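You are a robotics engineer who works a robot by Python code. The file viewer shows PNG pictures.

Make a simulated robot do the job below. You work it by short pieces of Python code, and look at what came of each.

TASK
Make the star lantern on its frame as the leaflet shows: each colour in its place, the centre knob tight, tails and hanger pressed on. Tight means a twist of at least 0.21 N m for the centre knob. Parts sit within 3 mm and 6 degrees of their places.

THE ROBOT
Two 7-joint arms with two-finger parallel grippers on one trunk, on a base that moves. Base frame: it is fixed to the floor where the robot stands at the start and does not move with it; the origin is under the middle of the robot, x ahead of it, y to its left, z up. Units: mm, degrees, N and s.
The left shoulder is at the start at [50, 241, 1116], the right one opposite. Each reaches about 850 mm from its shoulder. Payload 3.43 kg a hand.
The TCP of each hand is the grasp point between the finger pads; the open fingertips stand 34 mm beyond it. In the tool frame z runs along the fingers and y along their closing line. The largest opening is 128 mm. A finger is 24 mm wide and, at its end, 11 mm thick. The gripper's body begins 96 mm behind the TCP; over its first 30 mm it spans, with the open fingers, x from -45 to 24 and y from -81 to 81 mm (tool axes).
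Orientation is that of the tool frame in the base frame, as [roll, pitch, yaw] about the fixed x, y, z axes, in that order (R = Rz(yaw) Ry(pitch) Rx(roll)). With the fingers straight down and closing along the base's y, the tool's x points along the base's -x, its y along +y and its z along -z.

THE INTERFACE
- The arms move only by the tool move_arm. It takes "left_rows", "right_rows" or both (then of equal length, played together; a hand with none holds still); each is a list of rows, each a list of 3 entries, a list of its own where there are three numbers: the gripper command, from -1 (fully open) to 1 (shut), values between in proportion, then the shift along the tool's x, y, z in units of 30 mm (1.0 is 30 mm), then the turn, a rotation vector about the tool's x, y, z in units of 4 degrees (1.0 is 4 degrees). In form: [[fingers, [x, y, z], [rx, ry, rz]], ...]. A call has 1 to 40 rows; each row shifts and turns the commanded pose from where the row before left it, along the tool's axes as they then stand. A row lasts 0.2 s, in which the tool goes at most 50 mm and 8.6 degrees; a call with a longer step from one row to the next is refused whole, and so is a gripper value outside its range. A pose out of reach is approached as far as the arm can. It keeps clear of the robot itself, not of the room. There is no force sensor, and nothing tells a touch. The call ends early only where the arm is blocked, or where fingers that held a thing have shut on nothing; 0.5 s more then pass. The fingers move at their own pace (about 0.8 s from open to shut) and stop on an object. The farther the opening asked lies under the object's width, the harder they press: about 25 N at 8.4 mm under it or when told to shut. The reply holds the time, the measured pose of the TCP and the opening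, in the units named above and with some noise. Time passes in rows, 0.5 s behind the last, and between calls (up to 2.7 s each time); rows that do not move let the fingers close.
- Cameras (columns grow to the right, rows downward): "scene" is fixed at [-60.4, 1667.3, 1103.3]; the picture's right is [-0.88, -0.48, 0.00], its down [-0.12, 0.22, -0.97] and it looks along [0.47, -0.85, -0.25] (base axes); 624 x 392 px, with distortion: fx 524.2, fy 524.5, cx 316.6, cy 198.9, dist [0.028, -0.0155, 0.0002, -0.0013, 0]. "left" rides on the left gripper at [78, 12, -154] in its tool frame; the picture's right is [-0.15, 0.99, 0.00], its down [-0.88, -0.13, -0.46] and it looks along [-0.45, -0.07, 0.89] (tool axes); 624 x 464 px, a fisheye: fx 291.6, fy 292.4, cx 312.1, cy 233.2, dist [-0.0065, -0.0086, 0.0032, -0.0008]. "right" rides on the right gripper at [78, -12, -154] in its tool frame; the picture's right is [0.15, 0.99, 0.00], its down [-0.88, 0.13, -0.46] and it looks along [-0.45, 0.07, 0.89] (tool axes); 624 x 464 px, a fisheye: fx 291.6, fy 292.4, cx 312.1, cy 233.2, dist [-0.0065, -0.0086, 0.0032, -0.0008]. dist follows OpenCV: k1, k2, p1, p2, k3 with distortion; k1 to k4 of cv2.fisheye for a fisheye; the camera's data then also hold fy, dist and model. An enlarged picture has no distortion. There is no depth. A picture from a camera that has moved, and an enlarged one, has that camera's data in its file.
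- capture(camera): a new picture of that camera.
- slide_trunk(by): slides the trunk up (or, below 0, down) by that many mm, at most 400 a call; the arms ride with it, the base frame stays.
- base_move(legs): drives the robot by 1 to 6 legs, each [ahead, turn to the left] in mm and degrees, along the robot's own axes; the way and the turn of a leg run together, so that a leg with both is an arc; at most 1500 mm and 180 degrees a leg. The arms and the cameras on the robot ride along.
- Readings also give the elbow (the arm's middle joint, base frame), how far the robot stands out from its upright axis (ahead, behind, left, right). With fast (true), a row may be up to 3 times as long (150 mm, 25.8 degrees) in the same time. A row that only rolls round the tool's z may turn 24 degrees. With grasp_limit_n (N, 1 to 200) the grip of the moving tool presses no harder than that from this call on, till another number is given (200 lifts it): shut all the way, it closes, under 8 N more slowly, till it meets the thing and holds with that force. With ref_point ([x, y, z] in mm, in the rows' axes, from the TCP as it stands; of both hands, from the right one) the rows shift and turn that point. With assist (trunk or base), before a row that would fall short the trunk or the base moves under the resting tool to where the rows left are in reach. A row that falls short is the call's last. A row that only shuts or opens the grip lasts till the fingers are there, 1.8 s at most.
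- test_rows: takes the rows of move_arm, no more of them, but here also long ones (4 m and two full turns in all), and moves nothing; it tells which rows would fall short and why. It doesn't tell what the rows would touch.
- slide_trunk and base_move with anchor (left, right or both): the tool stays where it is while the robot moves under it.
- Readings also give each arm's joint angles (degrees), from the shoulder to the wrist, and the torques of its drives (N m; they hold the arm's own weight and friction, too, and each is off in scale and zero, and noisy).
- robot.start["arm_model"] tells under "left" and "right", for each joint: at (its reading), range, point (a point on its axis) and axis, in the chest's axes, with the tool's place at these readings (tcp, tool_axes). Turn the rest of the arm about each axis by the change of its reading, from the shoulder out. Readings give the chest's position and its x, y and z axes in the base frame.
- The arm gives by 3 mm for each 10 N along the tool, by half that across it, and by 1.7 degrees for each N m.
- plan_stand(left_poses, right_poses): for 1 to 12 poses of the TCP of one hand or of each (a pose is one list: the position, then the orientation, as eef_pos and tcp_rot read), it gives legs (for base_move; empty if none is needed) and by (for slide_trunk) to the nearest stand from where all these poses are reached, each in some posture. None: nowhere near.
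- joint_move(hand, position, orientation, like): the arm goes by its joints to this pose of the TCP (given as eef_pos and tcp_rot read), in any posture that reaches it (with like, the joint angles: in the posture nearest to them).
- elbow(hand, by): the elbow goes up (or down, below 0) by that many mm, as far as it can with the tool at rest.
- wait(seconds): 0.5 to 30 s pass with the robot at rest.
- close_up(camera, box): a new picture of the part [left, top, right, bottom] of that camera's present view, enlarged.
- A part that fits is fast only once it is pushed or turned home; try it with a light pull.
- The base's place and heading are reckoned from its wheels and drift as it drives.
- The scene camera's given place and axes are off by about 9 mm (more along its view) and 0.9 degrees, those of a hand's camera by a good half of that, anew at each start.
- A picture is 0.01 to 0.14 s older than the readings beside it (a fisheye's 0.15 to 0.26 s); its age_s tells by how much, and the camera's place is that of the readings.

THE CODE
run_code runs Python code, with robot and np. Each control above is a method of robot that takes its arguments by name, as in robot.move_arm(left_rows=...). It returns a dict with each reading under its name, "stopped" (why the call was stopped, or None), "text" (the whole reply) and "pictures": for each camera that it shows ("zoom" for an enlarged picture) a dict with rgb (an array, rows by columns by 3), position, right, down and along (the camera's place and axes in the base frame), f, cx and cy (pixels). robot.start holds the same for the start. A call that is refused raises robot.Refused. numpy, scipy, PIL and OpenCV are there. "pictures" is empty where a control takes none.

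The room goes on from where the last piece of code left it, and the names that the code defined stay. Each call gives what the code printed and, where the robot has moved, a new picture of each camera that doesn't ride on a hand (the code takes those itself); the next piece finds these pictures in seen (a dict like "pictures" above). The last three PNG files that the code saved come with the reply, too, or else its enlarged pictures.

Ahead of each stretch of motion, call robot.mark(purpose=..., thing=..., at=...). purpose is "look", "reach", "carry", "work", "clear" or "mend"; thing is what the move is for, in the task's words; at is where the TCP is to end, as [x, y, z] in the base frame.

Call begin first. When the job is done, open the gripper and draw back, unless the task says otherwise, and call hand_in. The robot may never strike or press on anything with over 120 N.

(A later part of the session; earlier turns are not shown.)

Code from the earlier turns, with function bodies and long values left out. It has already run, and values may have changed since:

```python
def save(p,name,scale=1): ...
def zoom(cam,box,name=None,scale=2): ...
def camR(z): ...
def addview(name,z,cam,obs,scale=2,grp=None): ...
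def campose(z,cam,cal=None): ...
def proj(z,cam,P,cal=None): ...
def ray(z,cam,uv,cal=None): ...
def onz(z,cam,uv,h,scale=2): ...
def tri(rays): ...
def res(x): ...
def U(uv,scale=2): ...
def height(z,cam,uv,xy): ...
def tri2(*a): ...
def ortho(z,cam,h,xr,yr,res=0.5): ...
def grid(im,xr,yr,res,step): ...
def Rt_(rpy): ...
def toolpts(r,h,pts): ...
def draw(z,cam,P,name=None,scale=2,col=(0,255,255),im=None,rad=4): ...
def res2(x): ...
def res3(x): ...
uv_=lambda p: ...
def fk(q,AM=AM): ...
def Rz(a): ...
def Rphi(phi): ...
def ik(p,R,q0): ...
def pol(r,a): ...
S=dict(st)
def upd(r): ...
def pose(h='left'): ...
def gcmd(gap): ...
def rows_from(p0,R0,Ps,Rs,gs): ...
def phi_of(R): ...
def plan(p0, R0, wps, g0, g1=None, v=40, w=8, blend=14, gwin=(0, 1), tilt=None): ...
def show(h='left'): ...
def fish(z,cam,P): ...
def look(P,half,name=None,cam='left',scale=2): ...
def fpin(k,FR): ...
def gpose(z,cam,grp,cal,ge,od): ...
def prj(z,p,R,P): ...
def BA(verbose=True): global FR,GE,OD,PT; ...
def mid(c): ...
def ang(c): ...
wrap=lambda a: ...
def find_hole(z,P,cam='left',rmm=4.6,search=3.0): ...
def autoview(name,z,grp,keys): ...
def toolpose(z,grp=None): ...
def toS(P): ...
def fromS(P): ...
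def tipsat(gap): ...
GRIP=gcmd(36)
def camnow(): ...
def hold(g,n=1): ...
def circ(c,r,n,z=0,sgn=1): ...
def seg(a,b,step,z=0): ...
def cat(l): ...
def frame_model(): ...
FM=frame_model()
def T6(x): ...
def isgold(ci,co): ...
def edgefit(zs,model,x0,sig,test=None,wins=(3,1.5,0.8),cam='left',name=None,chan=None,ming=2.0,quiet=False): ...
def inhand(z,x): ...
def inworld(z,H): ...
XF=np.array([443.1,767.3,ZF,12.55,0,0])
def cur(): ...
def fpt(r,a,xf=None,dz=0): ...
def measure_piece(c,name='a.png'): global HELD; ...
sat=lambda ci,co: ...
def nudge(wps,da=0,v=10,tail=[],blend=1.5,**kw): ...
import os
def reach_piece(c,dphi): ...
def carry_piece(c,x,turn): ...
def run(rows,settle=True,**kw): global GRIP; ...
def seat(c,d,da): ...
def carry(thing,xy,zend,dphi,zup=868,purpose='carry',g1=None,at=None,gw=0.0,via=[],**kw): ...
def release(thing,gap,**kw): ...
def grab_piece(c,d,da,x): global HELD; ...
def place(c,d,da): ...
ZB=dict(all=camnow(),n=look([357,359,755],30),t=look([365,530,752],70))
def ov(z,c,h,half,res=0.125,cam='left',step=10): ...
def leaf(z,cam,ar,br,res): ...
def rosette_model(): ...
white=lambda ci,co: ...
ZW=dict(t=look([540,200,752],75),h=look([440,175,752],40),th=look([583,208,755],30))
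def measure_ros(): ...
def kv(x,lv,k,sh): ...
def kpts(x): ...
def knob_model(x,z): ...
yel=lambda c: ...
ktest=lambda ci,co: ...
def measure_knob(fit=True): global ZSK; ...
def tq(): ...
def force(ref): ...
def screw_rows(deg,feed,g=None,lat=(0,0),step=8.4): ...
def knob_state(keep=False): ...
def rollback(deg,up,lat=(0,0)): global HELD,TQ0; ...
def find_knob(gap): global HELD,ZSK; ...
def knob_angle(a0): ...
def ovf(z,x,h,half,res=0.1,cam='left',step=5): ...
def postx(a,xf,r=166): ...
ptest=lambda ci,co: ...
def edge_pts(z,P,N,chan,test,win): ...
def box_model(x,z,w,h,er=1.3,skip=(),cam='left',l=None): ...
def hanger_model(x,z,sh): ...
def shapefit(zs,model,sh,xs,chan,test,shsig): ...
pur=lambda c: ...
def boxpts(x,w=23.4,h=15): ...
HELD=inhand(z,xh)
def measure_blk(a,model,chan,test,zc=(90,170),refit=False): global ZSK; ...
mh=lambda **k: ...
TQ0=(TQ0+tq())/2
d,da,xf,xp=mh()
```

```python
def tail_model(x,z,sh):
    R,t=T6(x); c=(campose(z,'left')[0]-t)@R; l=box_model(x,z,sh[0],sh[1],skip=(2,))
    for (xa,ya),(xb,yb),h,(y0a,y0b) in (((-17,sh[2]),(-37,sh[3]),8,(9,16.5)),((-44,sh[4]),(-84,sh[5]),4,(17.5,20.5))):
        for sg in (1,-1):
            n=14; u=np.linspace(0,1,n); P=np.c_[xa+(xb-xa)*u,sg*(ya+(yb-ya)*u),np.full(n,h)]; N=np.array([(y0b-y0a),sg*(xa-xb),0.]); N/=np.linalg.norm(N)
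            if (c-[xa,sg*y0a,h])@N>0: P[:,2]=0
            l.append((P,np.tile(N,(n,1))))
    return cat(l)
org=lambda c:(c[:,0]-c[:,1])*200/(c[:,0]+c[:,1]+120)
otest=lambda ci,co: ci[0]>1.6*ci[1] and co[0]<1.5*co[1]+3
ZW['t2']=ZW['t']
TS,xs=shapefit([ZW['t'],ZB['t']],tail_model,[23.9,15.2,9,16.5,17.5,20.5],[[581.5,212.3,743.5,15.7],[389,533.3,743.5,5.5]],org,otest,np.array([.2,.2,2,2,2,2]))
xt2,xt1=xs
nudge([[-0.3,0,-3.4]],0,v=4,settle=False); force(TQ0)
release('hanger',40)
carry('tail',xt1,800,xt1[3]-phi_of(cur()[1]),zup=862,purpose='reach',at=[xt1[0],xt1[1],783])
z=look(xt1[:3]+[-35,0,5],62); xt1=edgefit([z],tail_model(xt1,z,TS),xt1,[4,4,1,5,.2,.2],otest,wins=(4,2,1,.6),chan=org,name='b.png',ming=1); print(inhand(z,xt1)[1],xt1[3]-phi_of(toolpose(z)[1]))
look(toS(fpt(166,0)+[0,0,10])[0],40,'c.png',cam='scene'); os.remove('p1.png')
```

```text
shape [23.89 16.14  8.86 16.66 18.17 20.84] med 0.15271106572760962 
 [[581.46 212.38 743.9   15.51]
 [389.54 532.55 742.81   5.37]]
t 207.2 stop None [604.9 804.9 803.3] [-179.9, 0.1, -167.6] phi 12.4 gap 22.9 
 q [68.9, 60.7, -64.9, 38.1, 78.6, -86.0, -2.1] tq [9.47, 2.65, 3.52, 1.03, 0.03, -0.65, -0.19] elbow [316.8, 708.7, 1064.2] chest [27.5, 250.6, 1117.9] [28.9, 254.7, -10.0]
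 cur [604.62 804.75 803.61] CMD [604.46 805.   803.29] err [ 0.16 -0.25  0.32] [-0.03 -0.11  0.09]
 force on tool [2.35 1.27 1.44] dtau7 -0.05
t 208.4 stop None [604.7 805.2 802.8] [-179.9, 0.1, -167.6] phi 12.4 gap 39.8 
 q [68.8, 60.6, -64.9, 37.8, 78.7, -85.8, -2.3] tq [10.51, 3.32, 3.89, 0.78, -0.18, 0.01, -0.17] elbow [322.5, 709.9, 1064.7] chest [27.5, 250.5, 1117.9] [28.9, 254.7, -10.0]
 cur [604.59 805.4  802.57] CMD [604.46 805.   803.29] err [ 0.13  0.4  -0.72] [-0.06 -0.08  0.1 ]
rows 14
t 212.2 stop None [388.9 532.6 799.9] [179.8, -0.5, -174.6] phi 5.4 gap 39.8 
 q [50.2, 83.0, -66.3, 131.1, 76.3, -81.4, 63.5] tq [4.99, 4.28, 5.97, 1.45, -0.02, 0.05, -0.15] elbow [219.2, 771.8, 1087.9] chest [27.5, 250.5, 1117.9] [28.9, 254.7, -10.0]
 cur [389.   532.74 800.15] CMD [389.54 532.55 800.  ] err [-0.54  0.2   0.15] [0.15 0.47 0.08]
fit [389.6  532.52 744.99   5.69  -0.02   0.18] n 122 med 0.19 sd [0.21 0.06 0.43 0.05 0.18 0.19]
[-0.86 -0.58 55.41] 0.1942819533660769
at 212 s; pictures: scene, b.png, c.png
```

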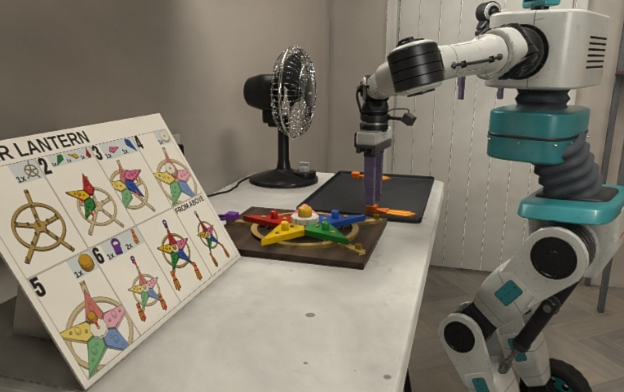

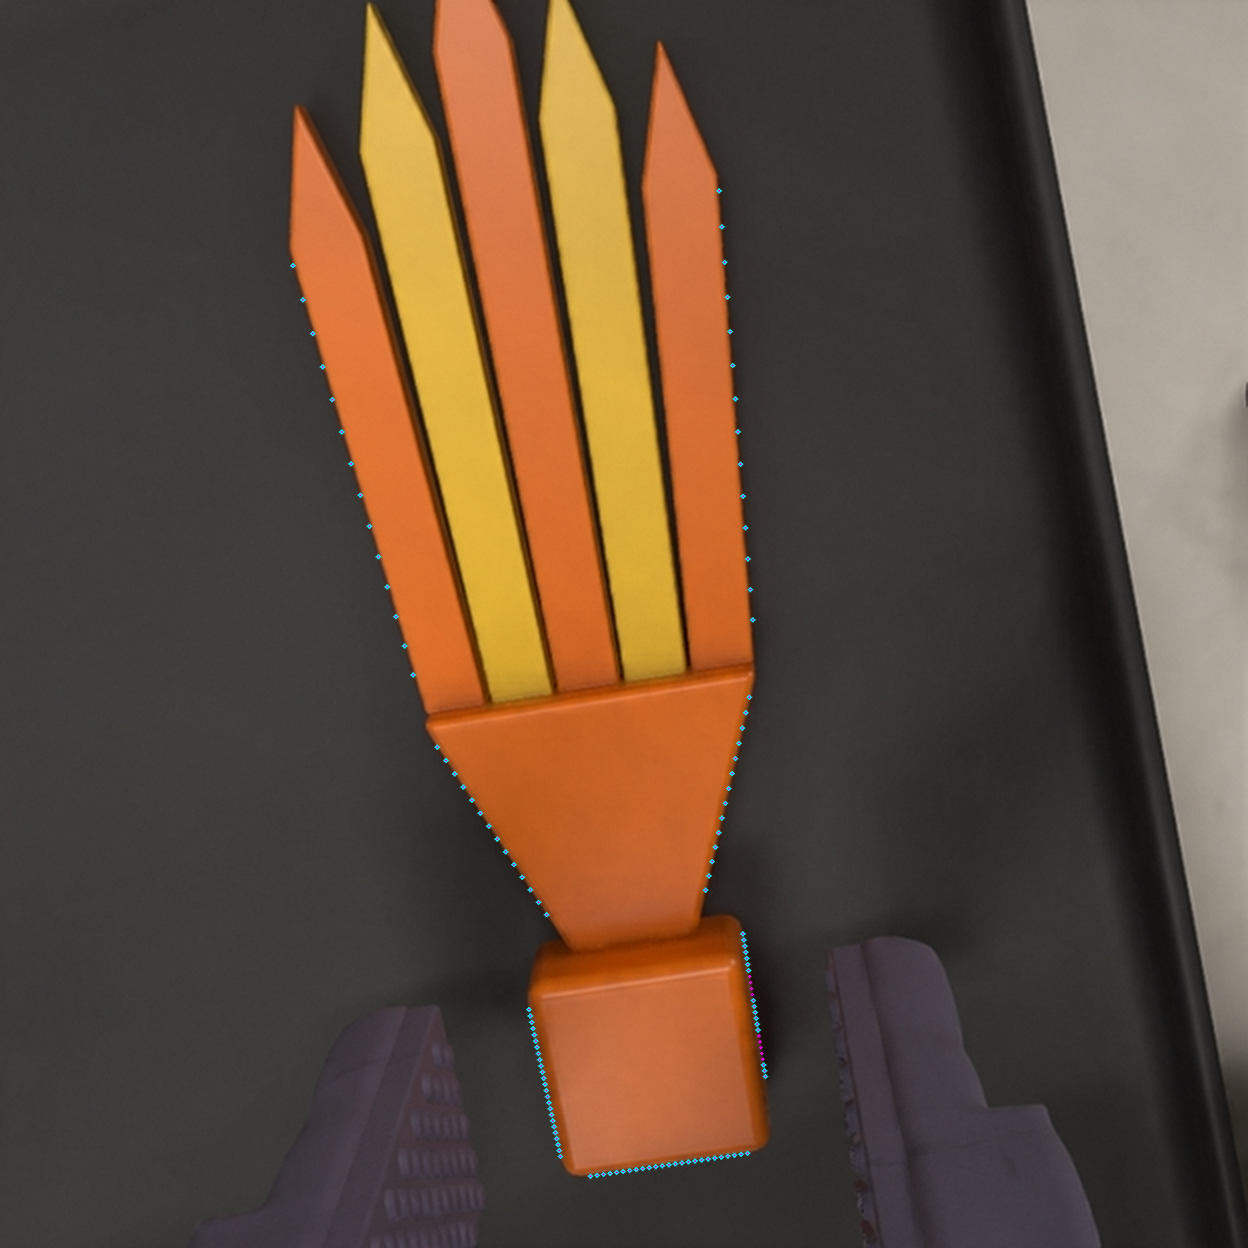

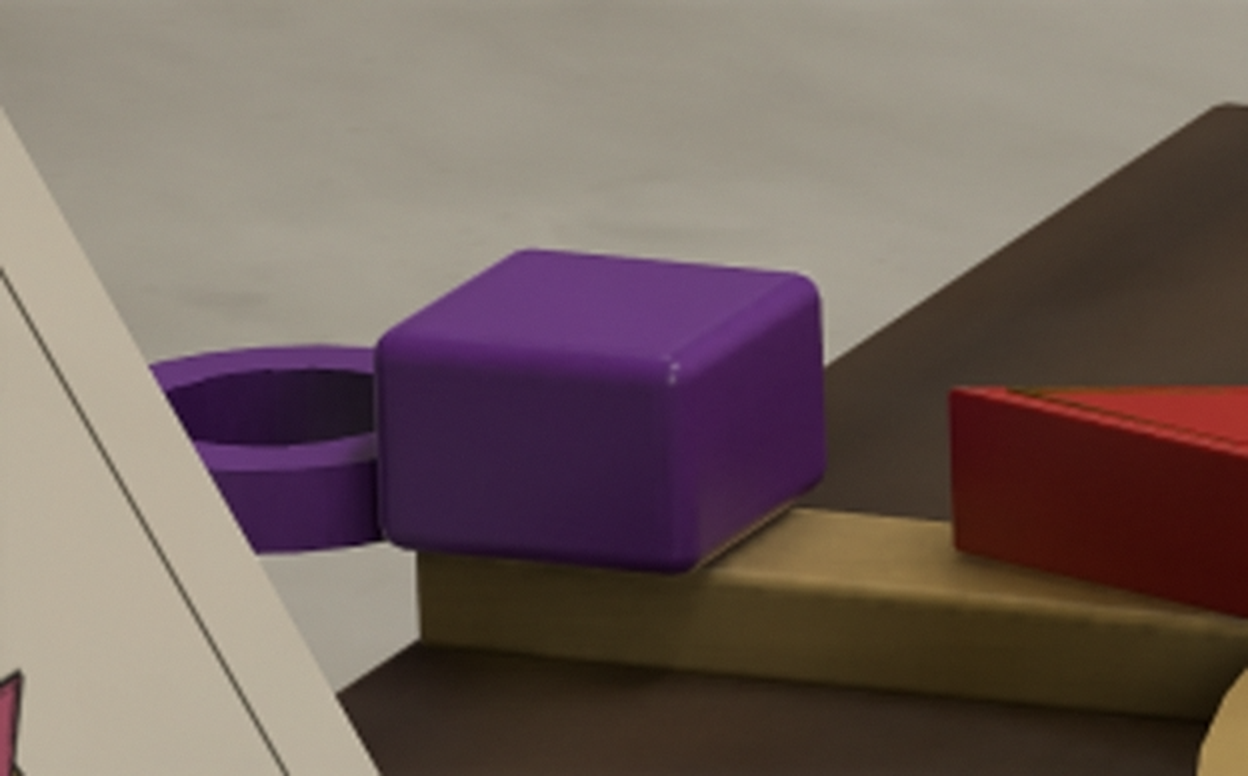

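```python
def grab_tail(x):
    global HELD
    p,R=toolpose(camnow()); d=x[:3]+[0,0,39]-p; da=x[3]-phi_of(R)
    run(plan(p,R,[(p[0]+d[0],p[1]+d[1],p[2]+d[2]*.4,da),(*(p+d),da)],GRIP,v=10,blend=2)+hold(GRIP)+hold(1),settle=False)
    z=look(x[:3]+[-35,0,5],62); x=np.array(x); x[2]=743.8; x=edgefit([z],tail_model(x,z,TS),x,[4,4,.6,5,.2,.2],otest,wins=(3,2,1,.6),chan=org,ming=1); HELD=inhand(z,x); print(HELD[1])
    assert 21<S['left_finger_gap']<25 and 36<HELD[1][2]<43; return x
def mt(a):
    x0=inworld(camnow(),HELD); zh=look(x0[:3]+[-35,-7,5],62)
    xp=edgefit([zh],tail_model(x0,zh,TS),x0,[3,3,.3,5,.3,.3],otest,wins=(2,1,.6),chan=org,name='b.png',ming=1)
    xf=edgefit([look(fpt(95,a),110)],FM,XF,[5,5,1,1,.2,.2],isgold,wins=(4,3,1.5,.8),name='a.png')
    d=fpt(166,a,xf)-x0[:3]; da=wrap(xf[3]-xp[3]); print('in-hand change',xp-x0,'\nto go',d,'turn %.2f'%da,'tilt vs frame',x0[4:]-xf[4:],'along scene right %.2f'%(d[:2]@[-.92,-.39]))
    global ZSK; ZSK=look(toS(fpt(166,a)+[0,0,10])[0],40,'c.png',cam='scene'); return d,da,xf,xp
def carry_tail(x,a):
    t=fpt(166,a); dphi=XF[3]-x[3]; off=Rphi(phi_of(cur()[1])+dphi)@HELD[1]
    carry('tail',t-off,(t-off)[2]+15,dphi,zup=860,at=t-off)
XF[:4]=[440.3,768.6,762.5,12.6]
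xt1=grab_tail(xt1); carry_tail(xt1,144); d,da,xf,xp=mt(144); TQ0=tq()
```

```text
t 213.9 stop None [390.7 533.3 783.7] [-179.9, 0.3, -174.6] phi 5.4 gap 22.9 
 q [48.2, 82.5, -67.6, 130.4, 73.4, -78.7, 63.8] tq [4.53, 4.44, 5.54, 1.5, -0.02, 0.03, -0.16] elbow [220.6, 775.0, 1083.0] chest [27.5, 250.5, 1117.8] [28.9, 254.7, -10.0]
 cur [390.46 532.42 783.85] CMD [390.16 532.14 783.59] err [0.3  0.28 0.26] [ 0.03  0.14 -0.1 ]
fit [389.85 531.42 744.04   5.55  -0.15   0.41] n 107 med 0.27 sd [0.22 0.07 0.4  0.06 0.19 0.18]
[ 0.55  0.04 39.95]
rows 13
t 217.5 stop None [288.3 833.4 819.3] [179.7, -0.2, -167.6] phi 12.4 gap 22.9 
 q [63.1, 124.0, -91.2, 106.7, 98.0, -63.3, 2.9] tq [-2.58, 4.99, 5.94, -1.33, -0.08, 0.05, -0.17] elbow [26.4, 769.2, 1187.1] chest [27.5, 250.5, 1117.4] [28.9, 254.7, -10.0]
 cur [287.7  833.08 818.81] CMD [288.5  834.6  817.45] err [-0.8  -1.53  1.36] [ 0.24  0.24 -0.1 ]
fit [286.61 832.87 777.9   12.47   0.32   0.45] n 107 med 0.37 sd [0.15 0.07 0.27 0.06 0.26 0.23]
fit [439.51 766.4  762.41  12.6    0.01  -0.01] n 48 med 0.09 sd [0.34 0.26 0.72 1.   0.19 0.18]
in-hand change [ 0.2   0.03 -0.47  0.01  0.16 -0.45] 
to go [  0.77  -0.52 -15.98] turn 0.13 tilt vs frame [0.15 0.91] along scene right -0.50
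at 217 s; pictures: scene, b.png, a.png, c.png
```

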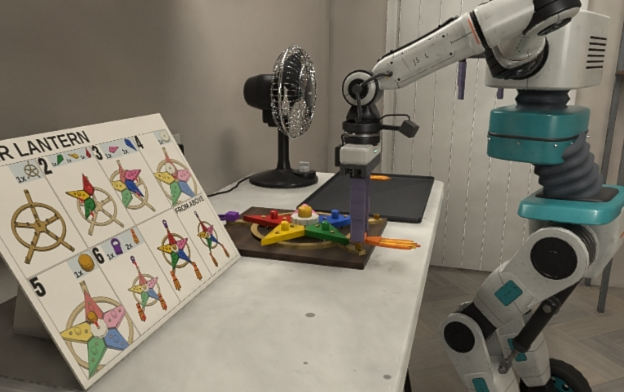

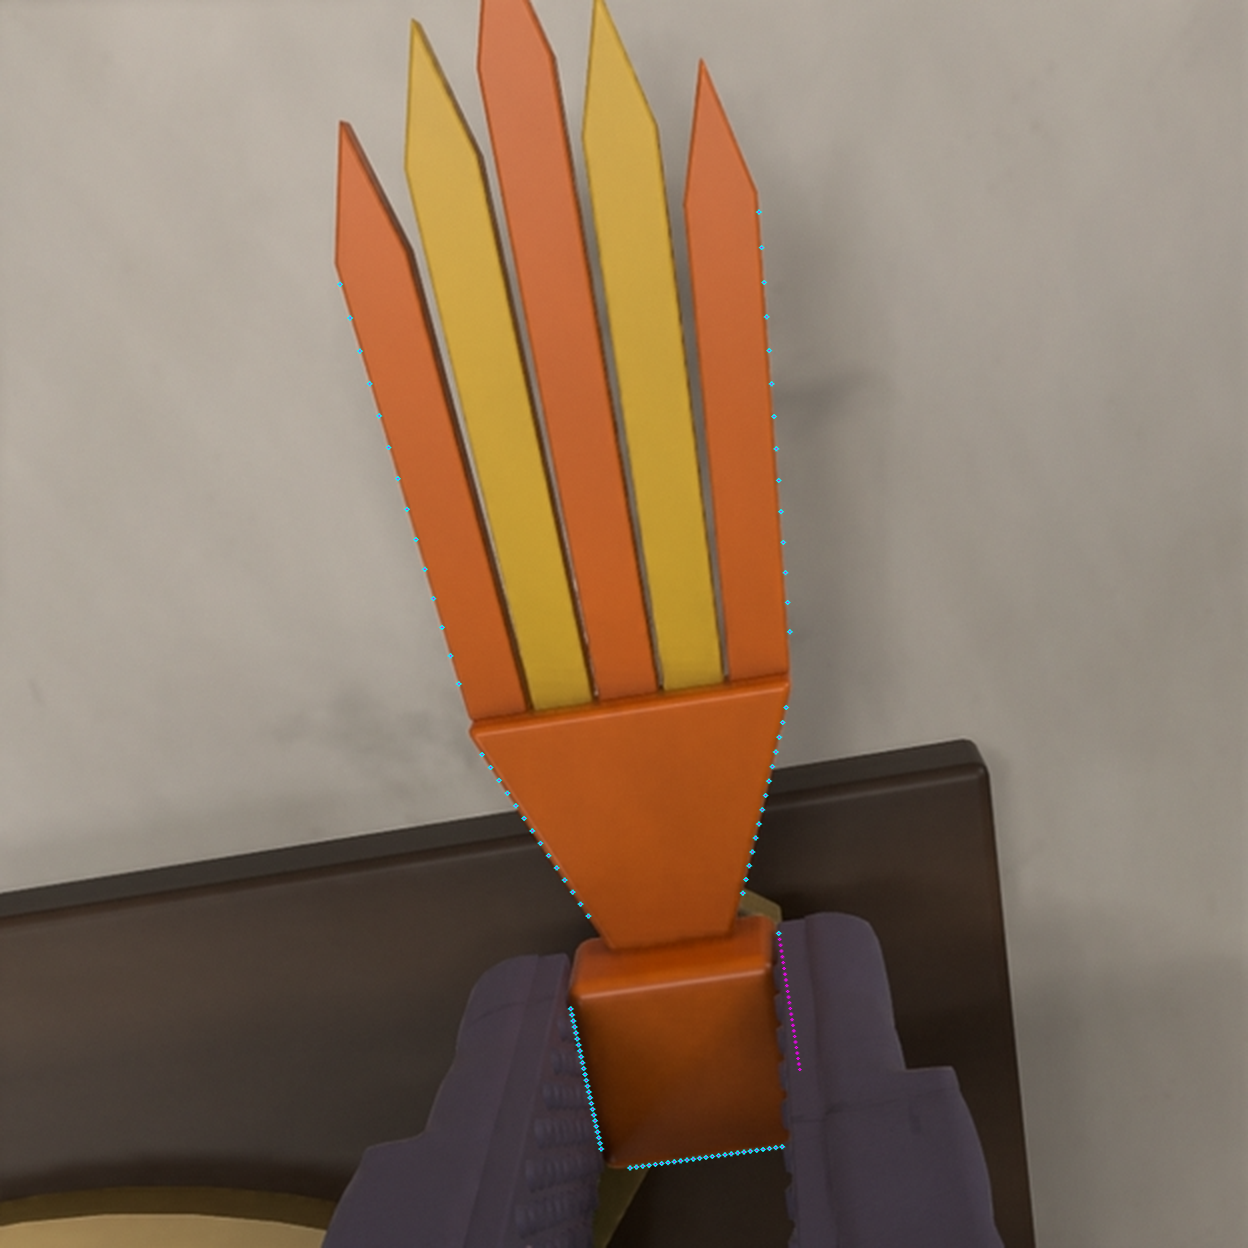

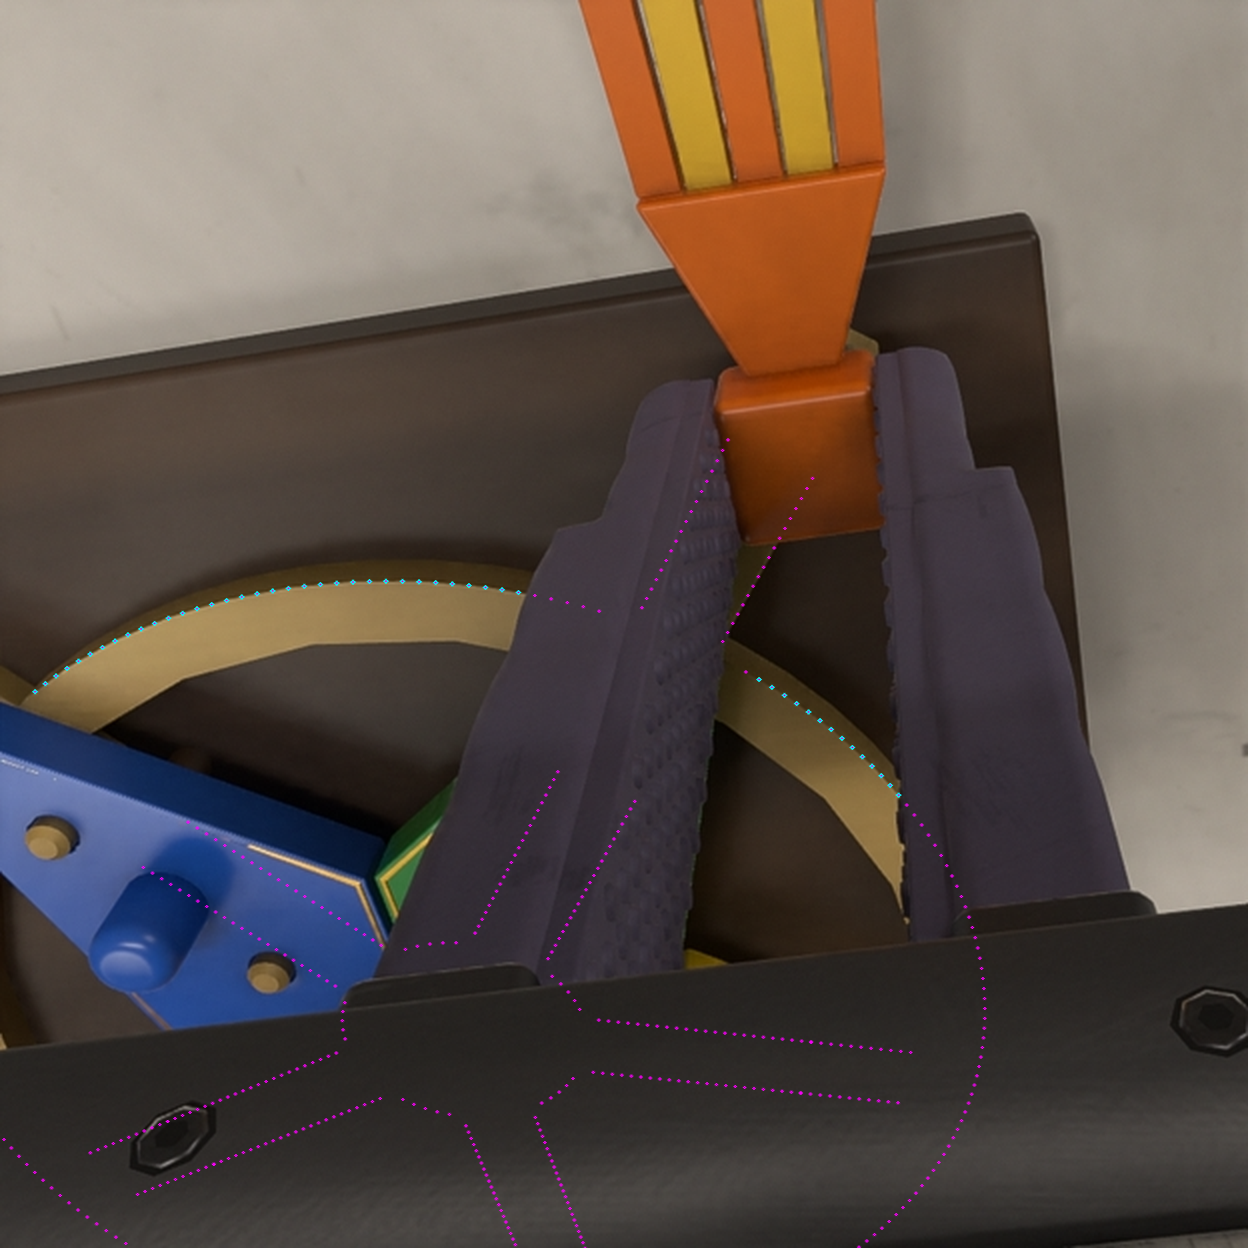

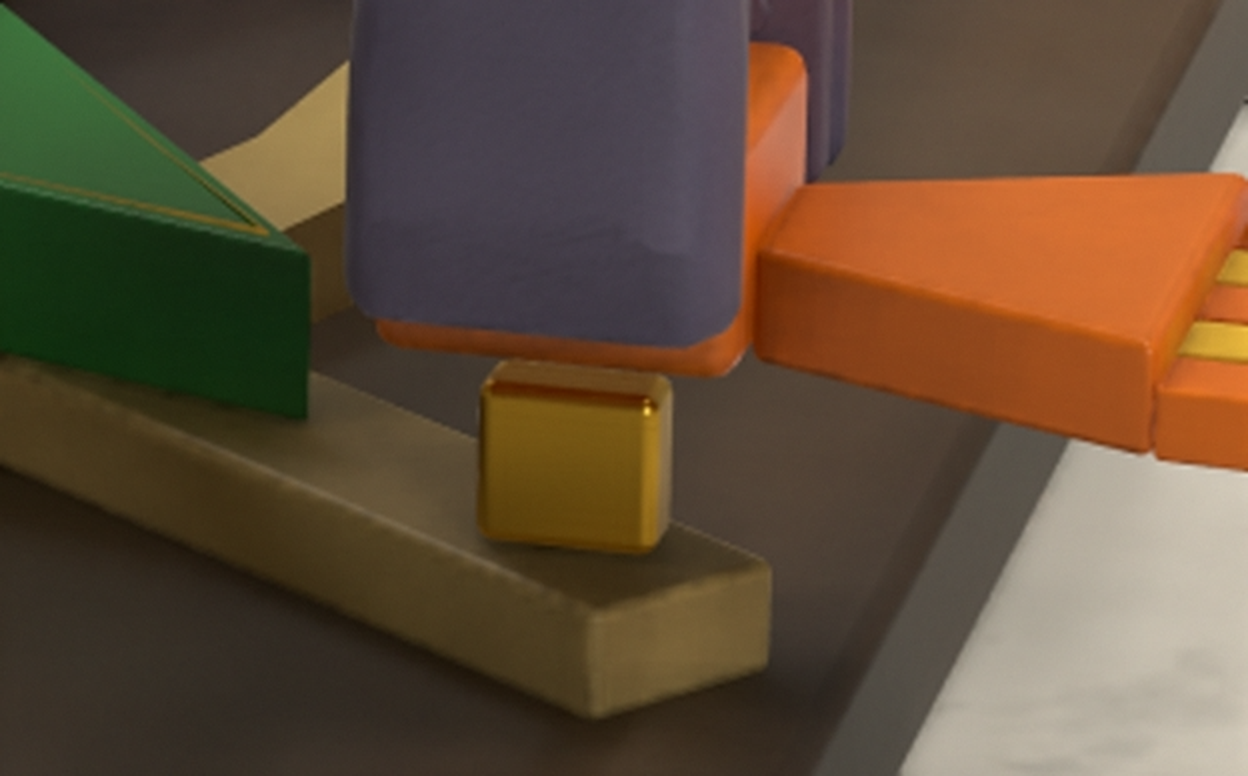

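```python
print(cur(), d, da)
d,da,xf,xp=mt(144)
print(d,da,xf,xp)
```

```text
(array([287.7 , 833.08, 818.81]), array([[-0.98, -0.22, -0.  ],
       [-0.22,  0.98,  0.  ],
       [ 0.  ,  0.01, -1.  ]])) [  0.77  -0.52 -15.98] 0.13114252960821204
fit [286.54 832.88 777.96  12.47   0.34   0.48] n 107 med 0.33 sd [0.15 0.07 0.27 0.06 0.26 0.23]
fit [439.53 766.38 762.4   12.6    0.01  -0.02] n 48 med 0.09 sd [0.34 0.26 0.72 1.   0.19 0.18]
in-hand change [ 0.14  0.03 -0.41  0.02  0.19 -0.42] 
to go [  0.78  -0.53 -16.01] turn 0.13 tilt vs frame [0.15 0.92] along scene right -0.51
[  0.78  -0.53 -16.01] 0.1260582858930377 [439.53 766.38 762.4   12.6    0.01  -0.02] [286.54 832.88 777.96  12.47   0.34   0.48]
at 217 s; pictures: b.png, a.png, c.png
```

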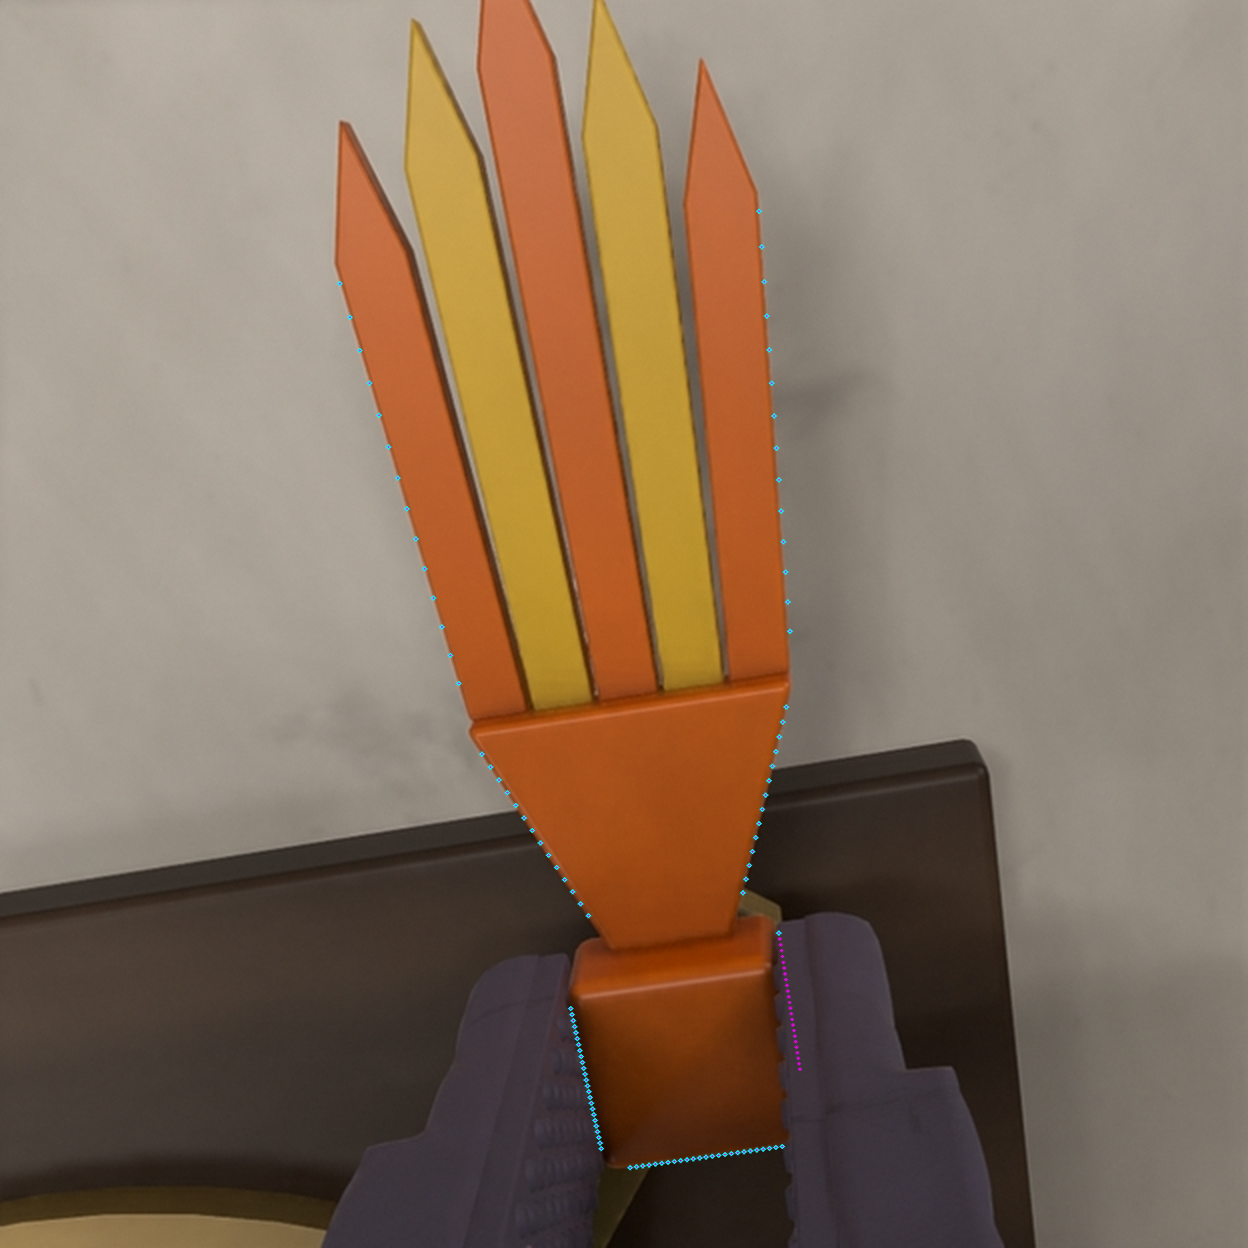

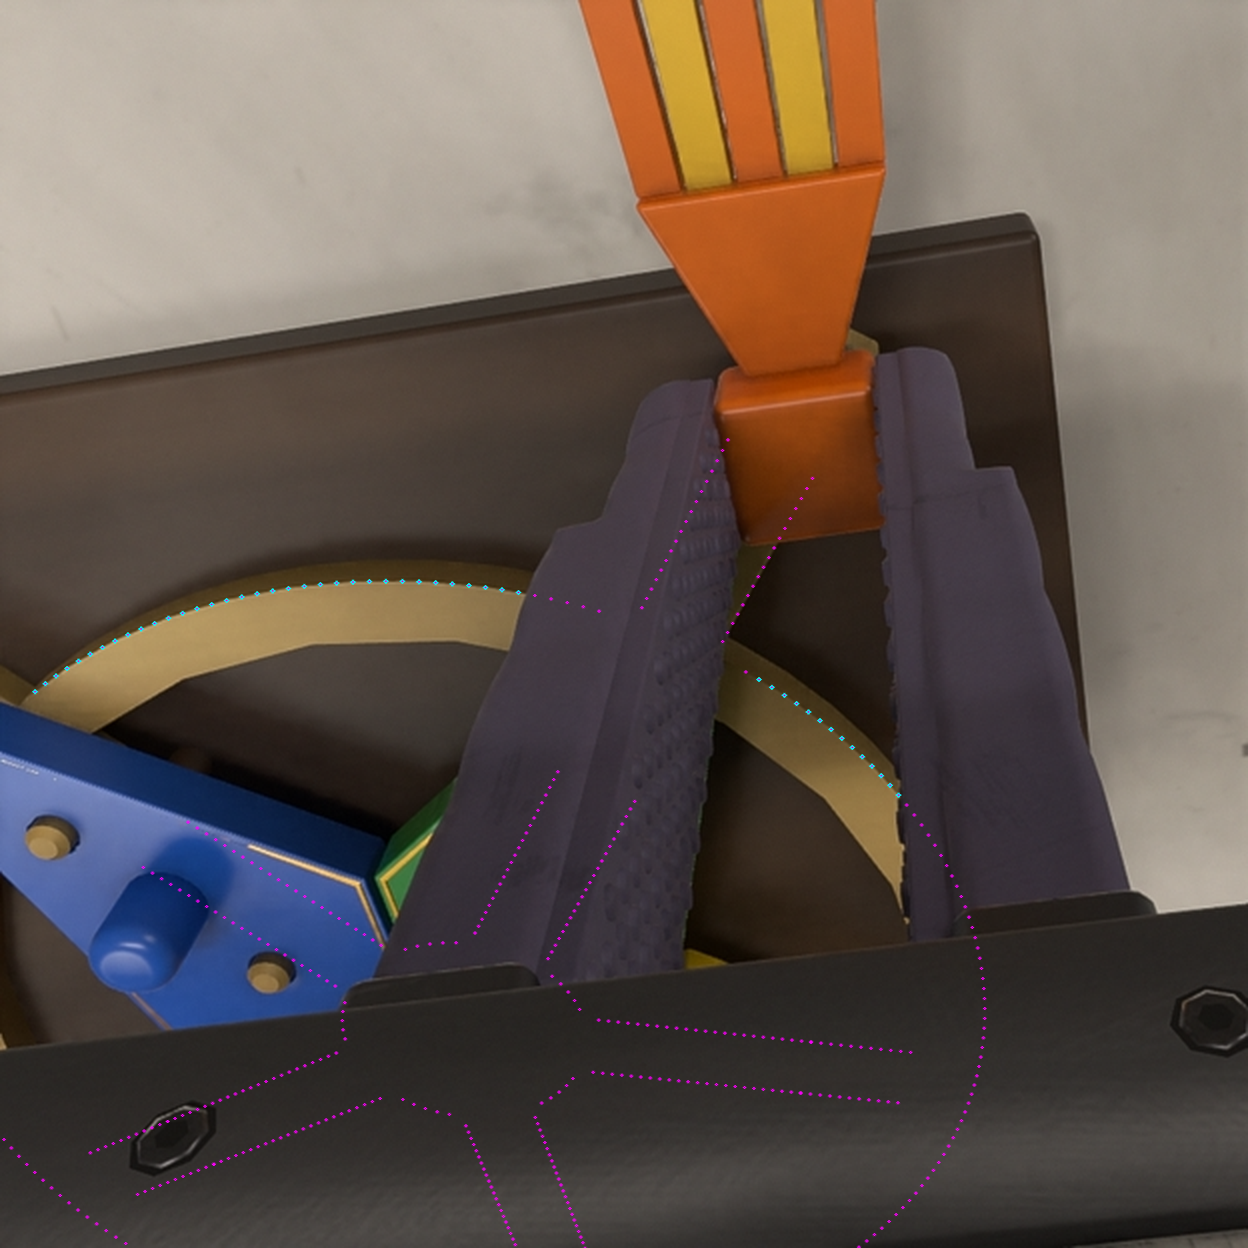

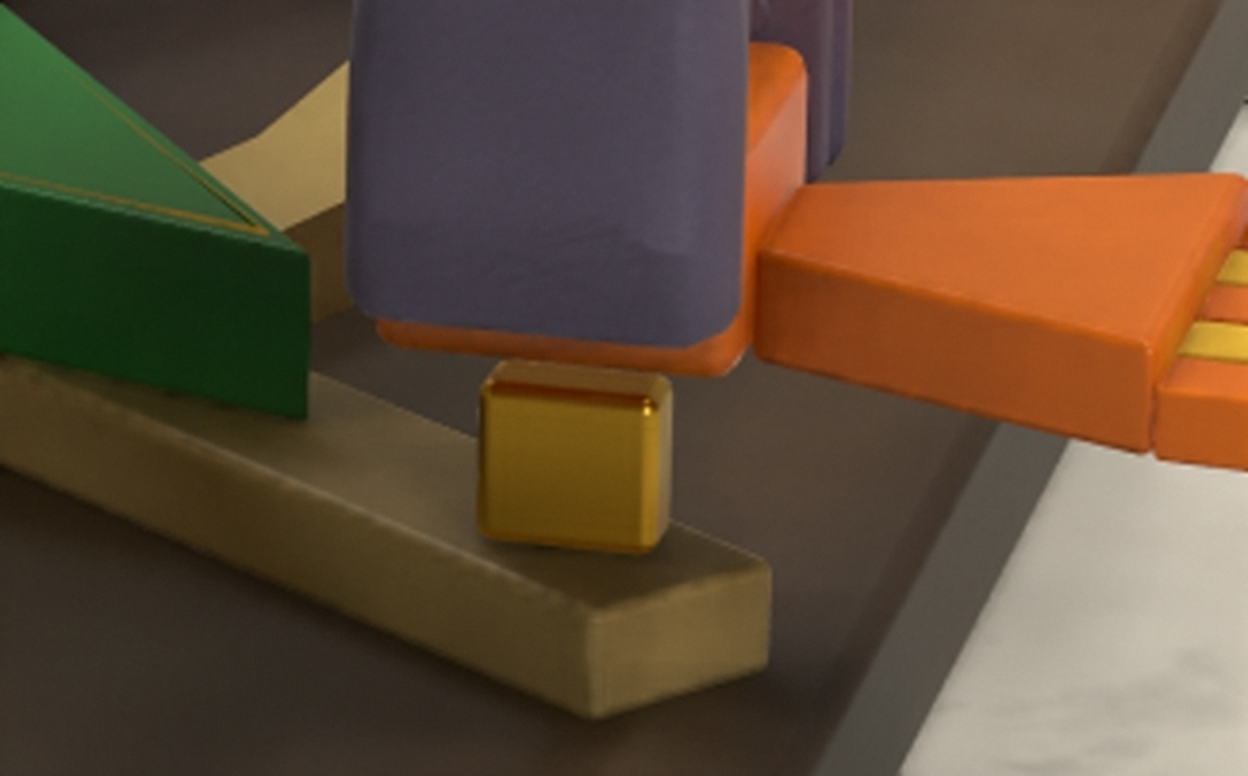

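```python
za=look(fpt(95,144),110); zb=look(fpt(130,216),60)
xf2=edgefit([za,zb],FM,XF,[5,5,1,1,.2,.2],isgold,wins=(4,3,1.5,.8),name='a.png')
xf3=edgefit([zb,za],FM,XF,[5,5,1,1,.2,.2],isgold,wins=(4,3,1.5,.8),name='b.png')
x0=inworld(camnow(),HELD); print(fpt(166,144,xf2)-x0[:3])
```

```text
fit [439.74 766.35 762.02  12.19  -0.    -0.02] n 109 med 0.13 sd [0.29 0.26 0.56 0.06 0.13 0.12]
fit [439.74 766.35 762.02  12.19  -0.    -0.02] n 109 med 0.13 sd [0.29 0.26 0.56 0.06 0.13 0.12]
[  1.48   0.54 -16.41]
at 217 s; pictures: a.png, b.png
```

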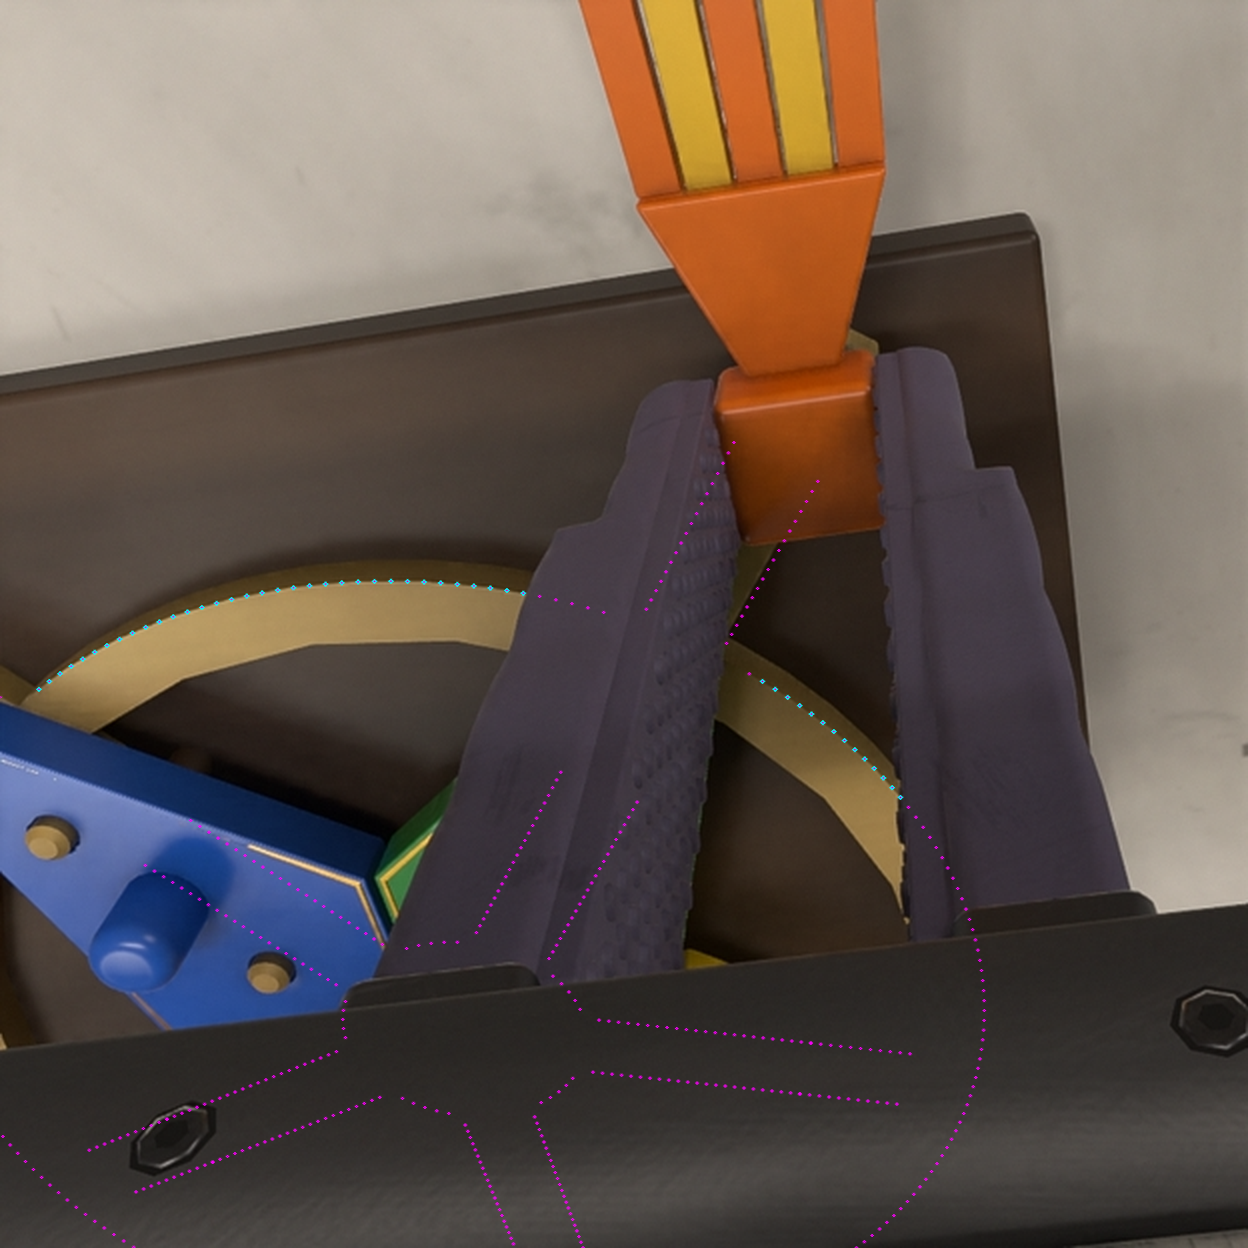

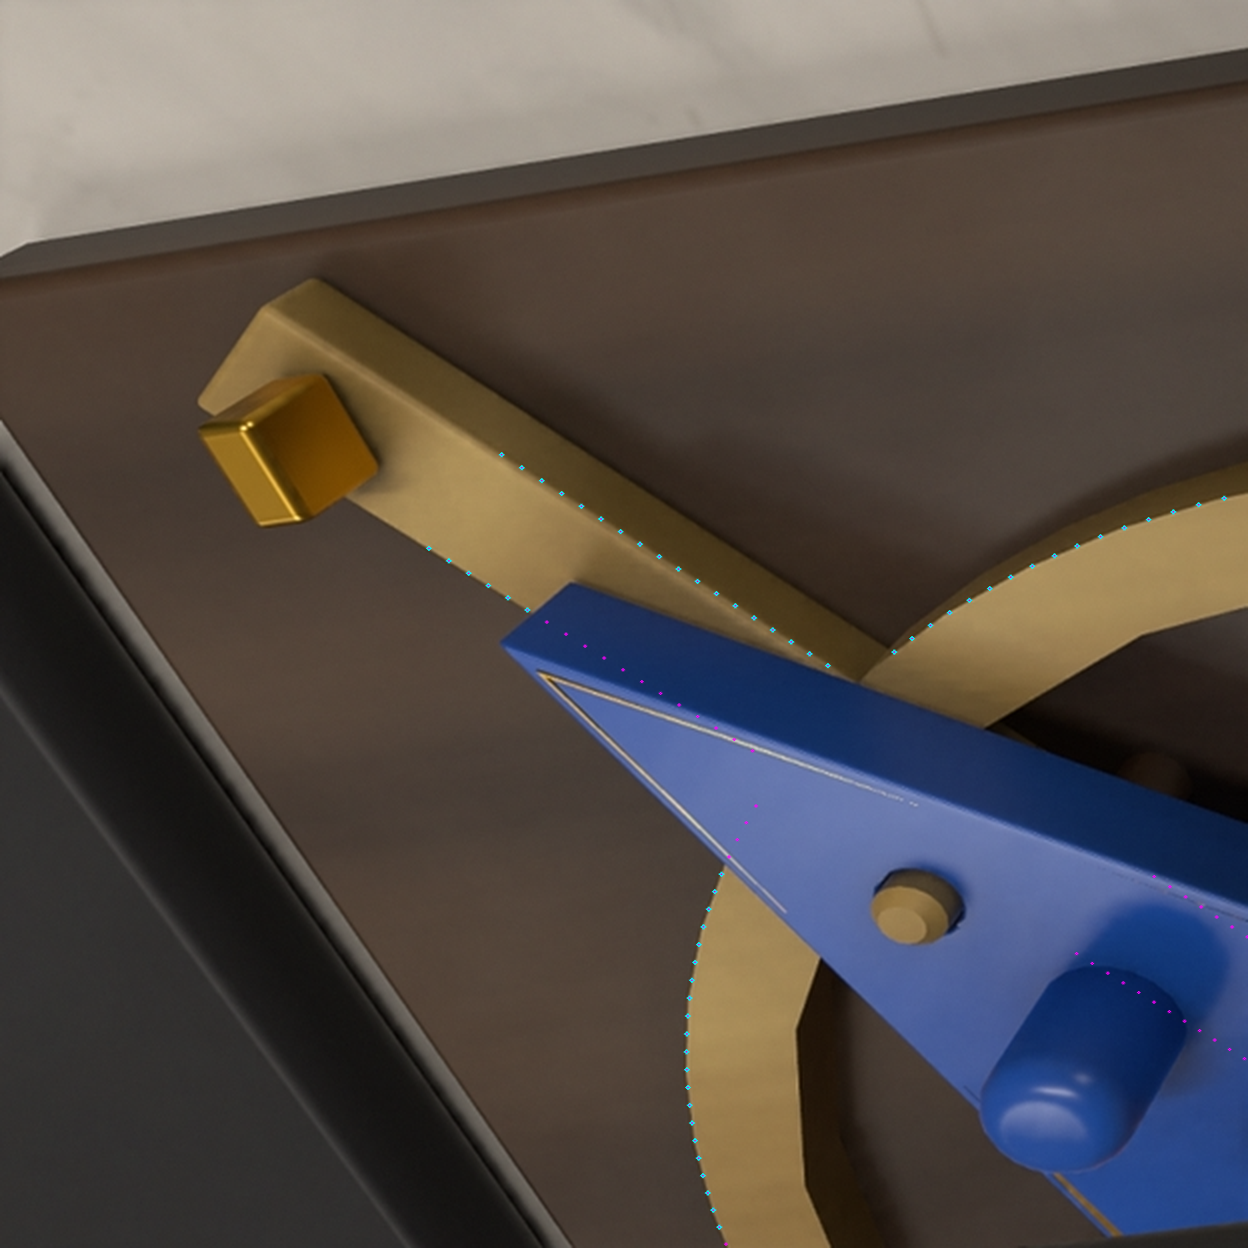

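```python
zc=look(fpt(150,144),42)
import cv2
from PIL import Image
im=np.clip((zc['rgb'].astype(float)/255)**0.6*255*1.1,0,255).astype(np.uint8)
sc=2; im=cv2.resize(im,None,fx=sc,fy=sc,interpolation=cv2.INTER_CUBIC)
print(FM[0][:, :].shape, np.unique(np.round(np.abs(FM[0][(FM[0][:,0]>115)][:,1]),2)))
hw=np.abs(FM[0][(FM[0][:,0]>115)][:,1]).mean()
for x_,col in ((xf,(255,0,255)),(xf2,(0,255,255))):
    a=np.radians(144+x_[3]); n=np.array([-np.sin(a),np.cos(a),0])
    P=np.array([fpt(r,144,x_)+sg*hw*n for r in range(110,180,3) for sg in (1,-1)])
    for u,v in proj(zc,'left',P): cv2.circle(im,(int((u+.5)*sc),int((v+.5)*sc)),1,col,-1)
Image.fromarray(im).save('a.png')
```

```text
(621, 3) [8.]
at 217 s; pictures: a.png
```

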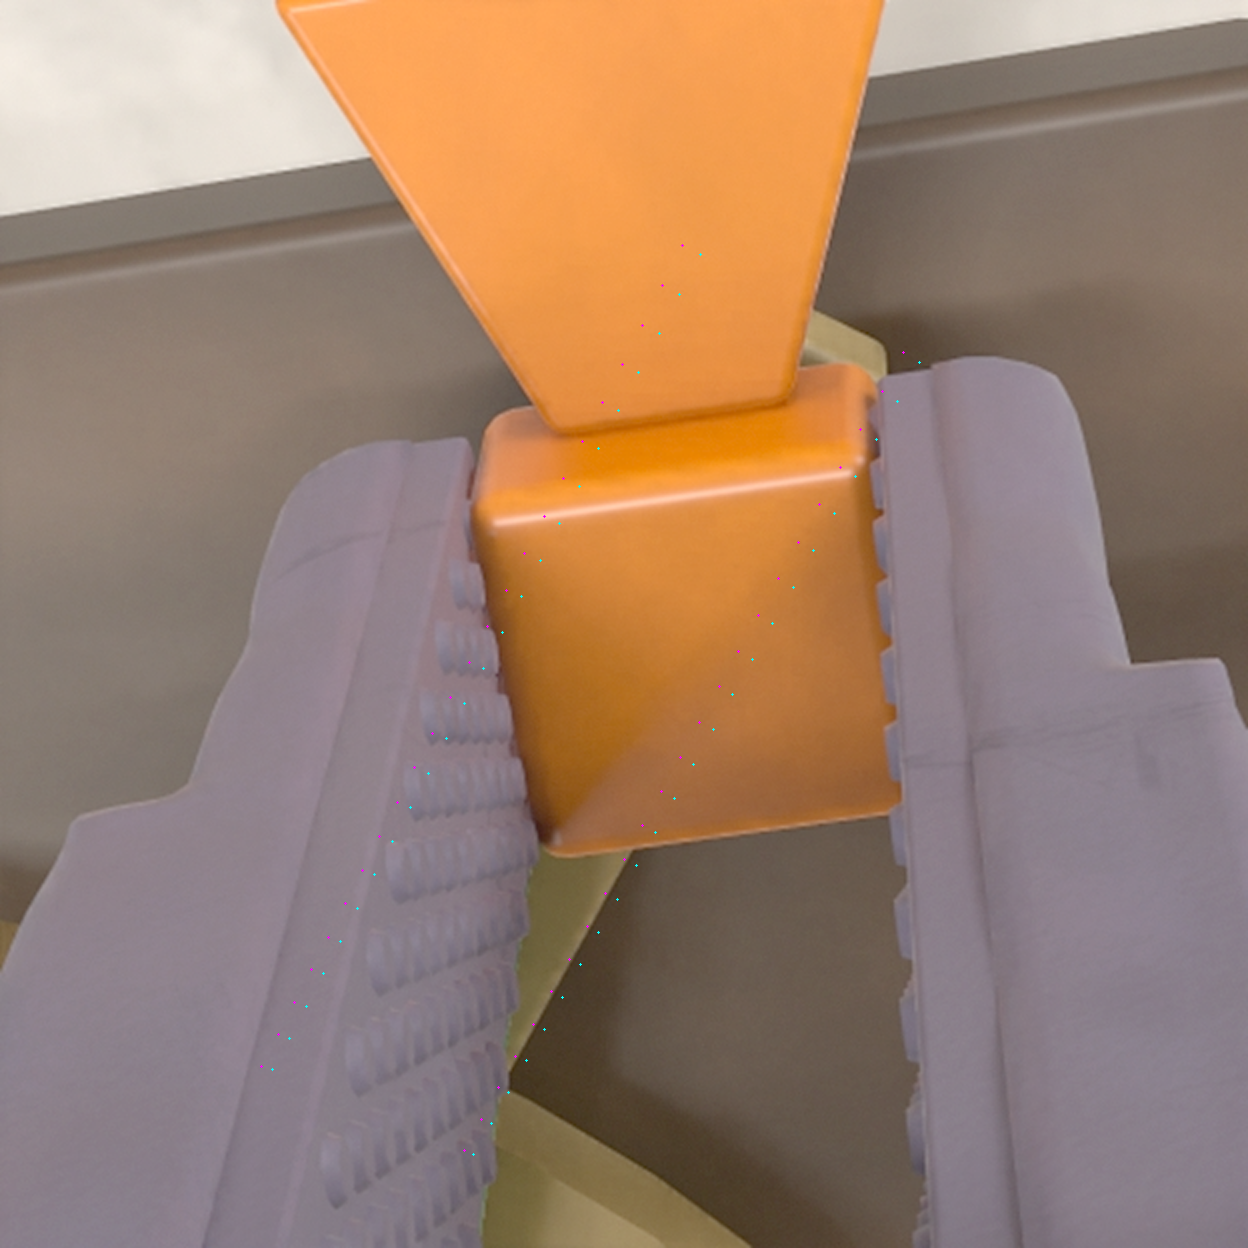

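```python
d=np.array([0.95,-0.3,-16.0]); p=cur()[0]
robot.mark(purpose='carry',thing='tail',at=[float(v) for v in p+d])
nudge([[d[0],d[1],-2.5],[d[0],d[1],-12.5]],0,v=4)
force(TQ0); ZSK=look(toS(fpt(166,144)+[0,0,10])[0],40,'c.png',cam='scene')
```

```text
t 219.2 stop None [288.8 833.9 805.2] [179.7, -0.2, -167.6] phi 12.4 gap 22.9 
 q [62.9, 122.7, -93.1, 106.1, 97.4, -61.3, 3.4] tq [-2.48, 5.04, 5.9, -1.08, -0.05, 0.06, -0.17] elbow [33.1, 770.9, 1183.4] chest [27.5, 250.5, 1117.4] [28.9, 254.7, -10.0]
 cur [289.04 834.4  805.64] CMD [289.5  834.25 804.96] err [-0.46  0.15  0.68] [ 0.29  0.19 -0.11]
 force on tool [-0.06  0.22  0.13] dtau7 0.00
at 219 s; pictures: scene, c.png
```

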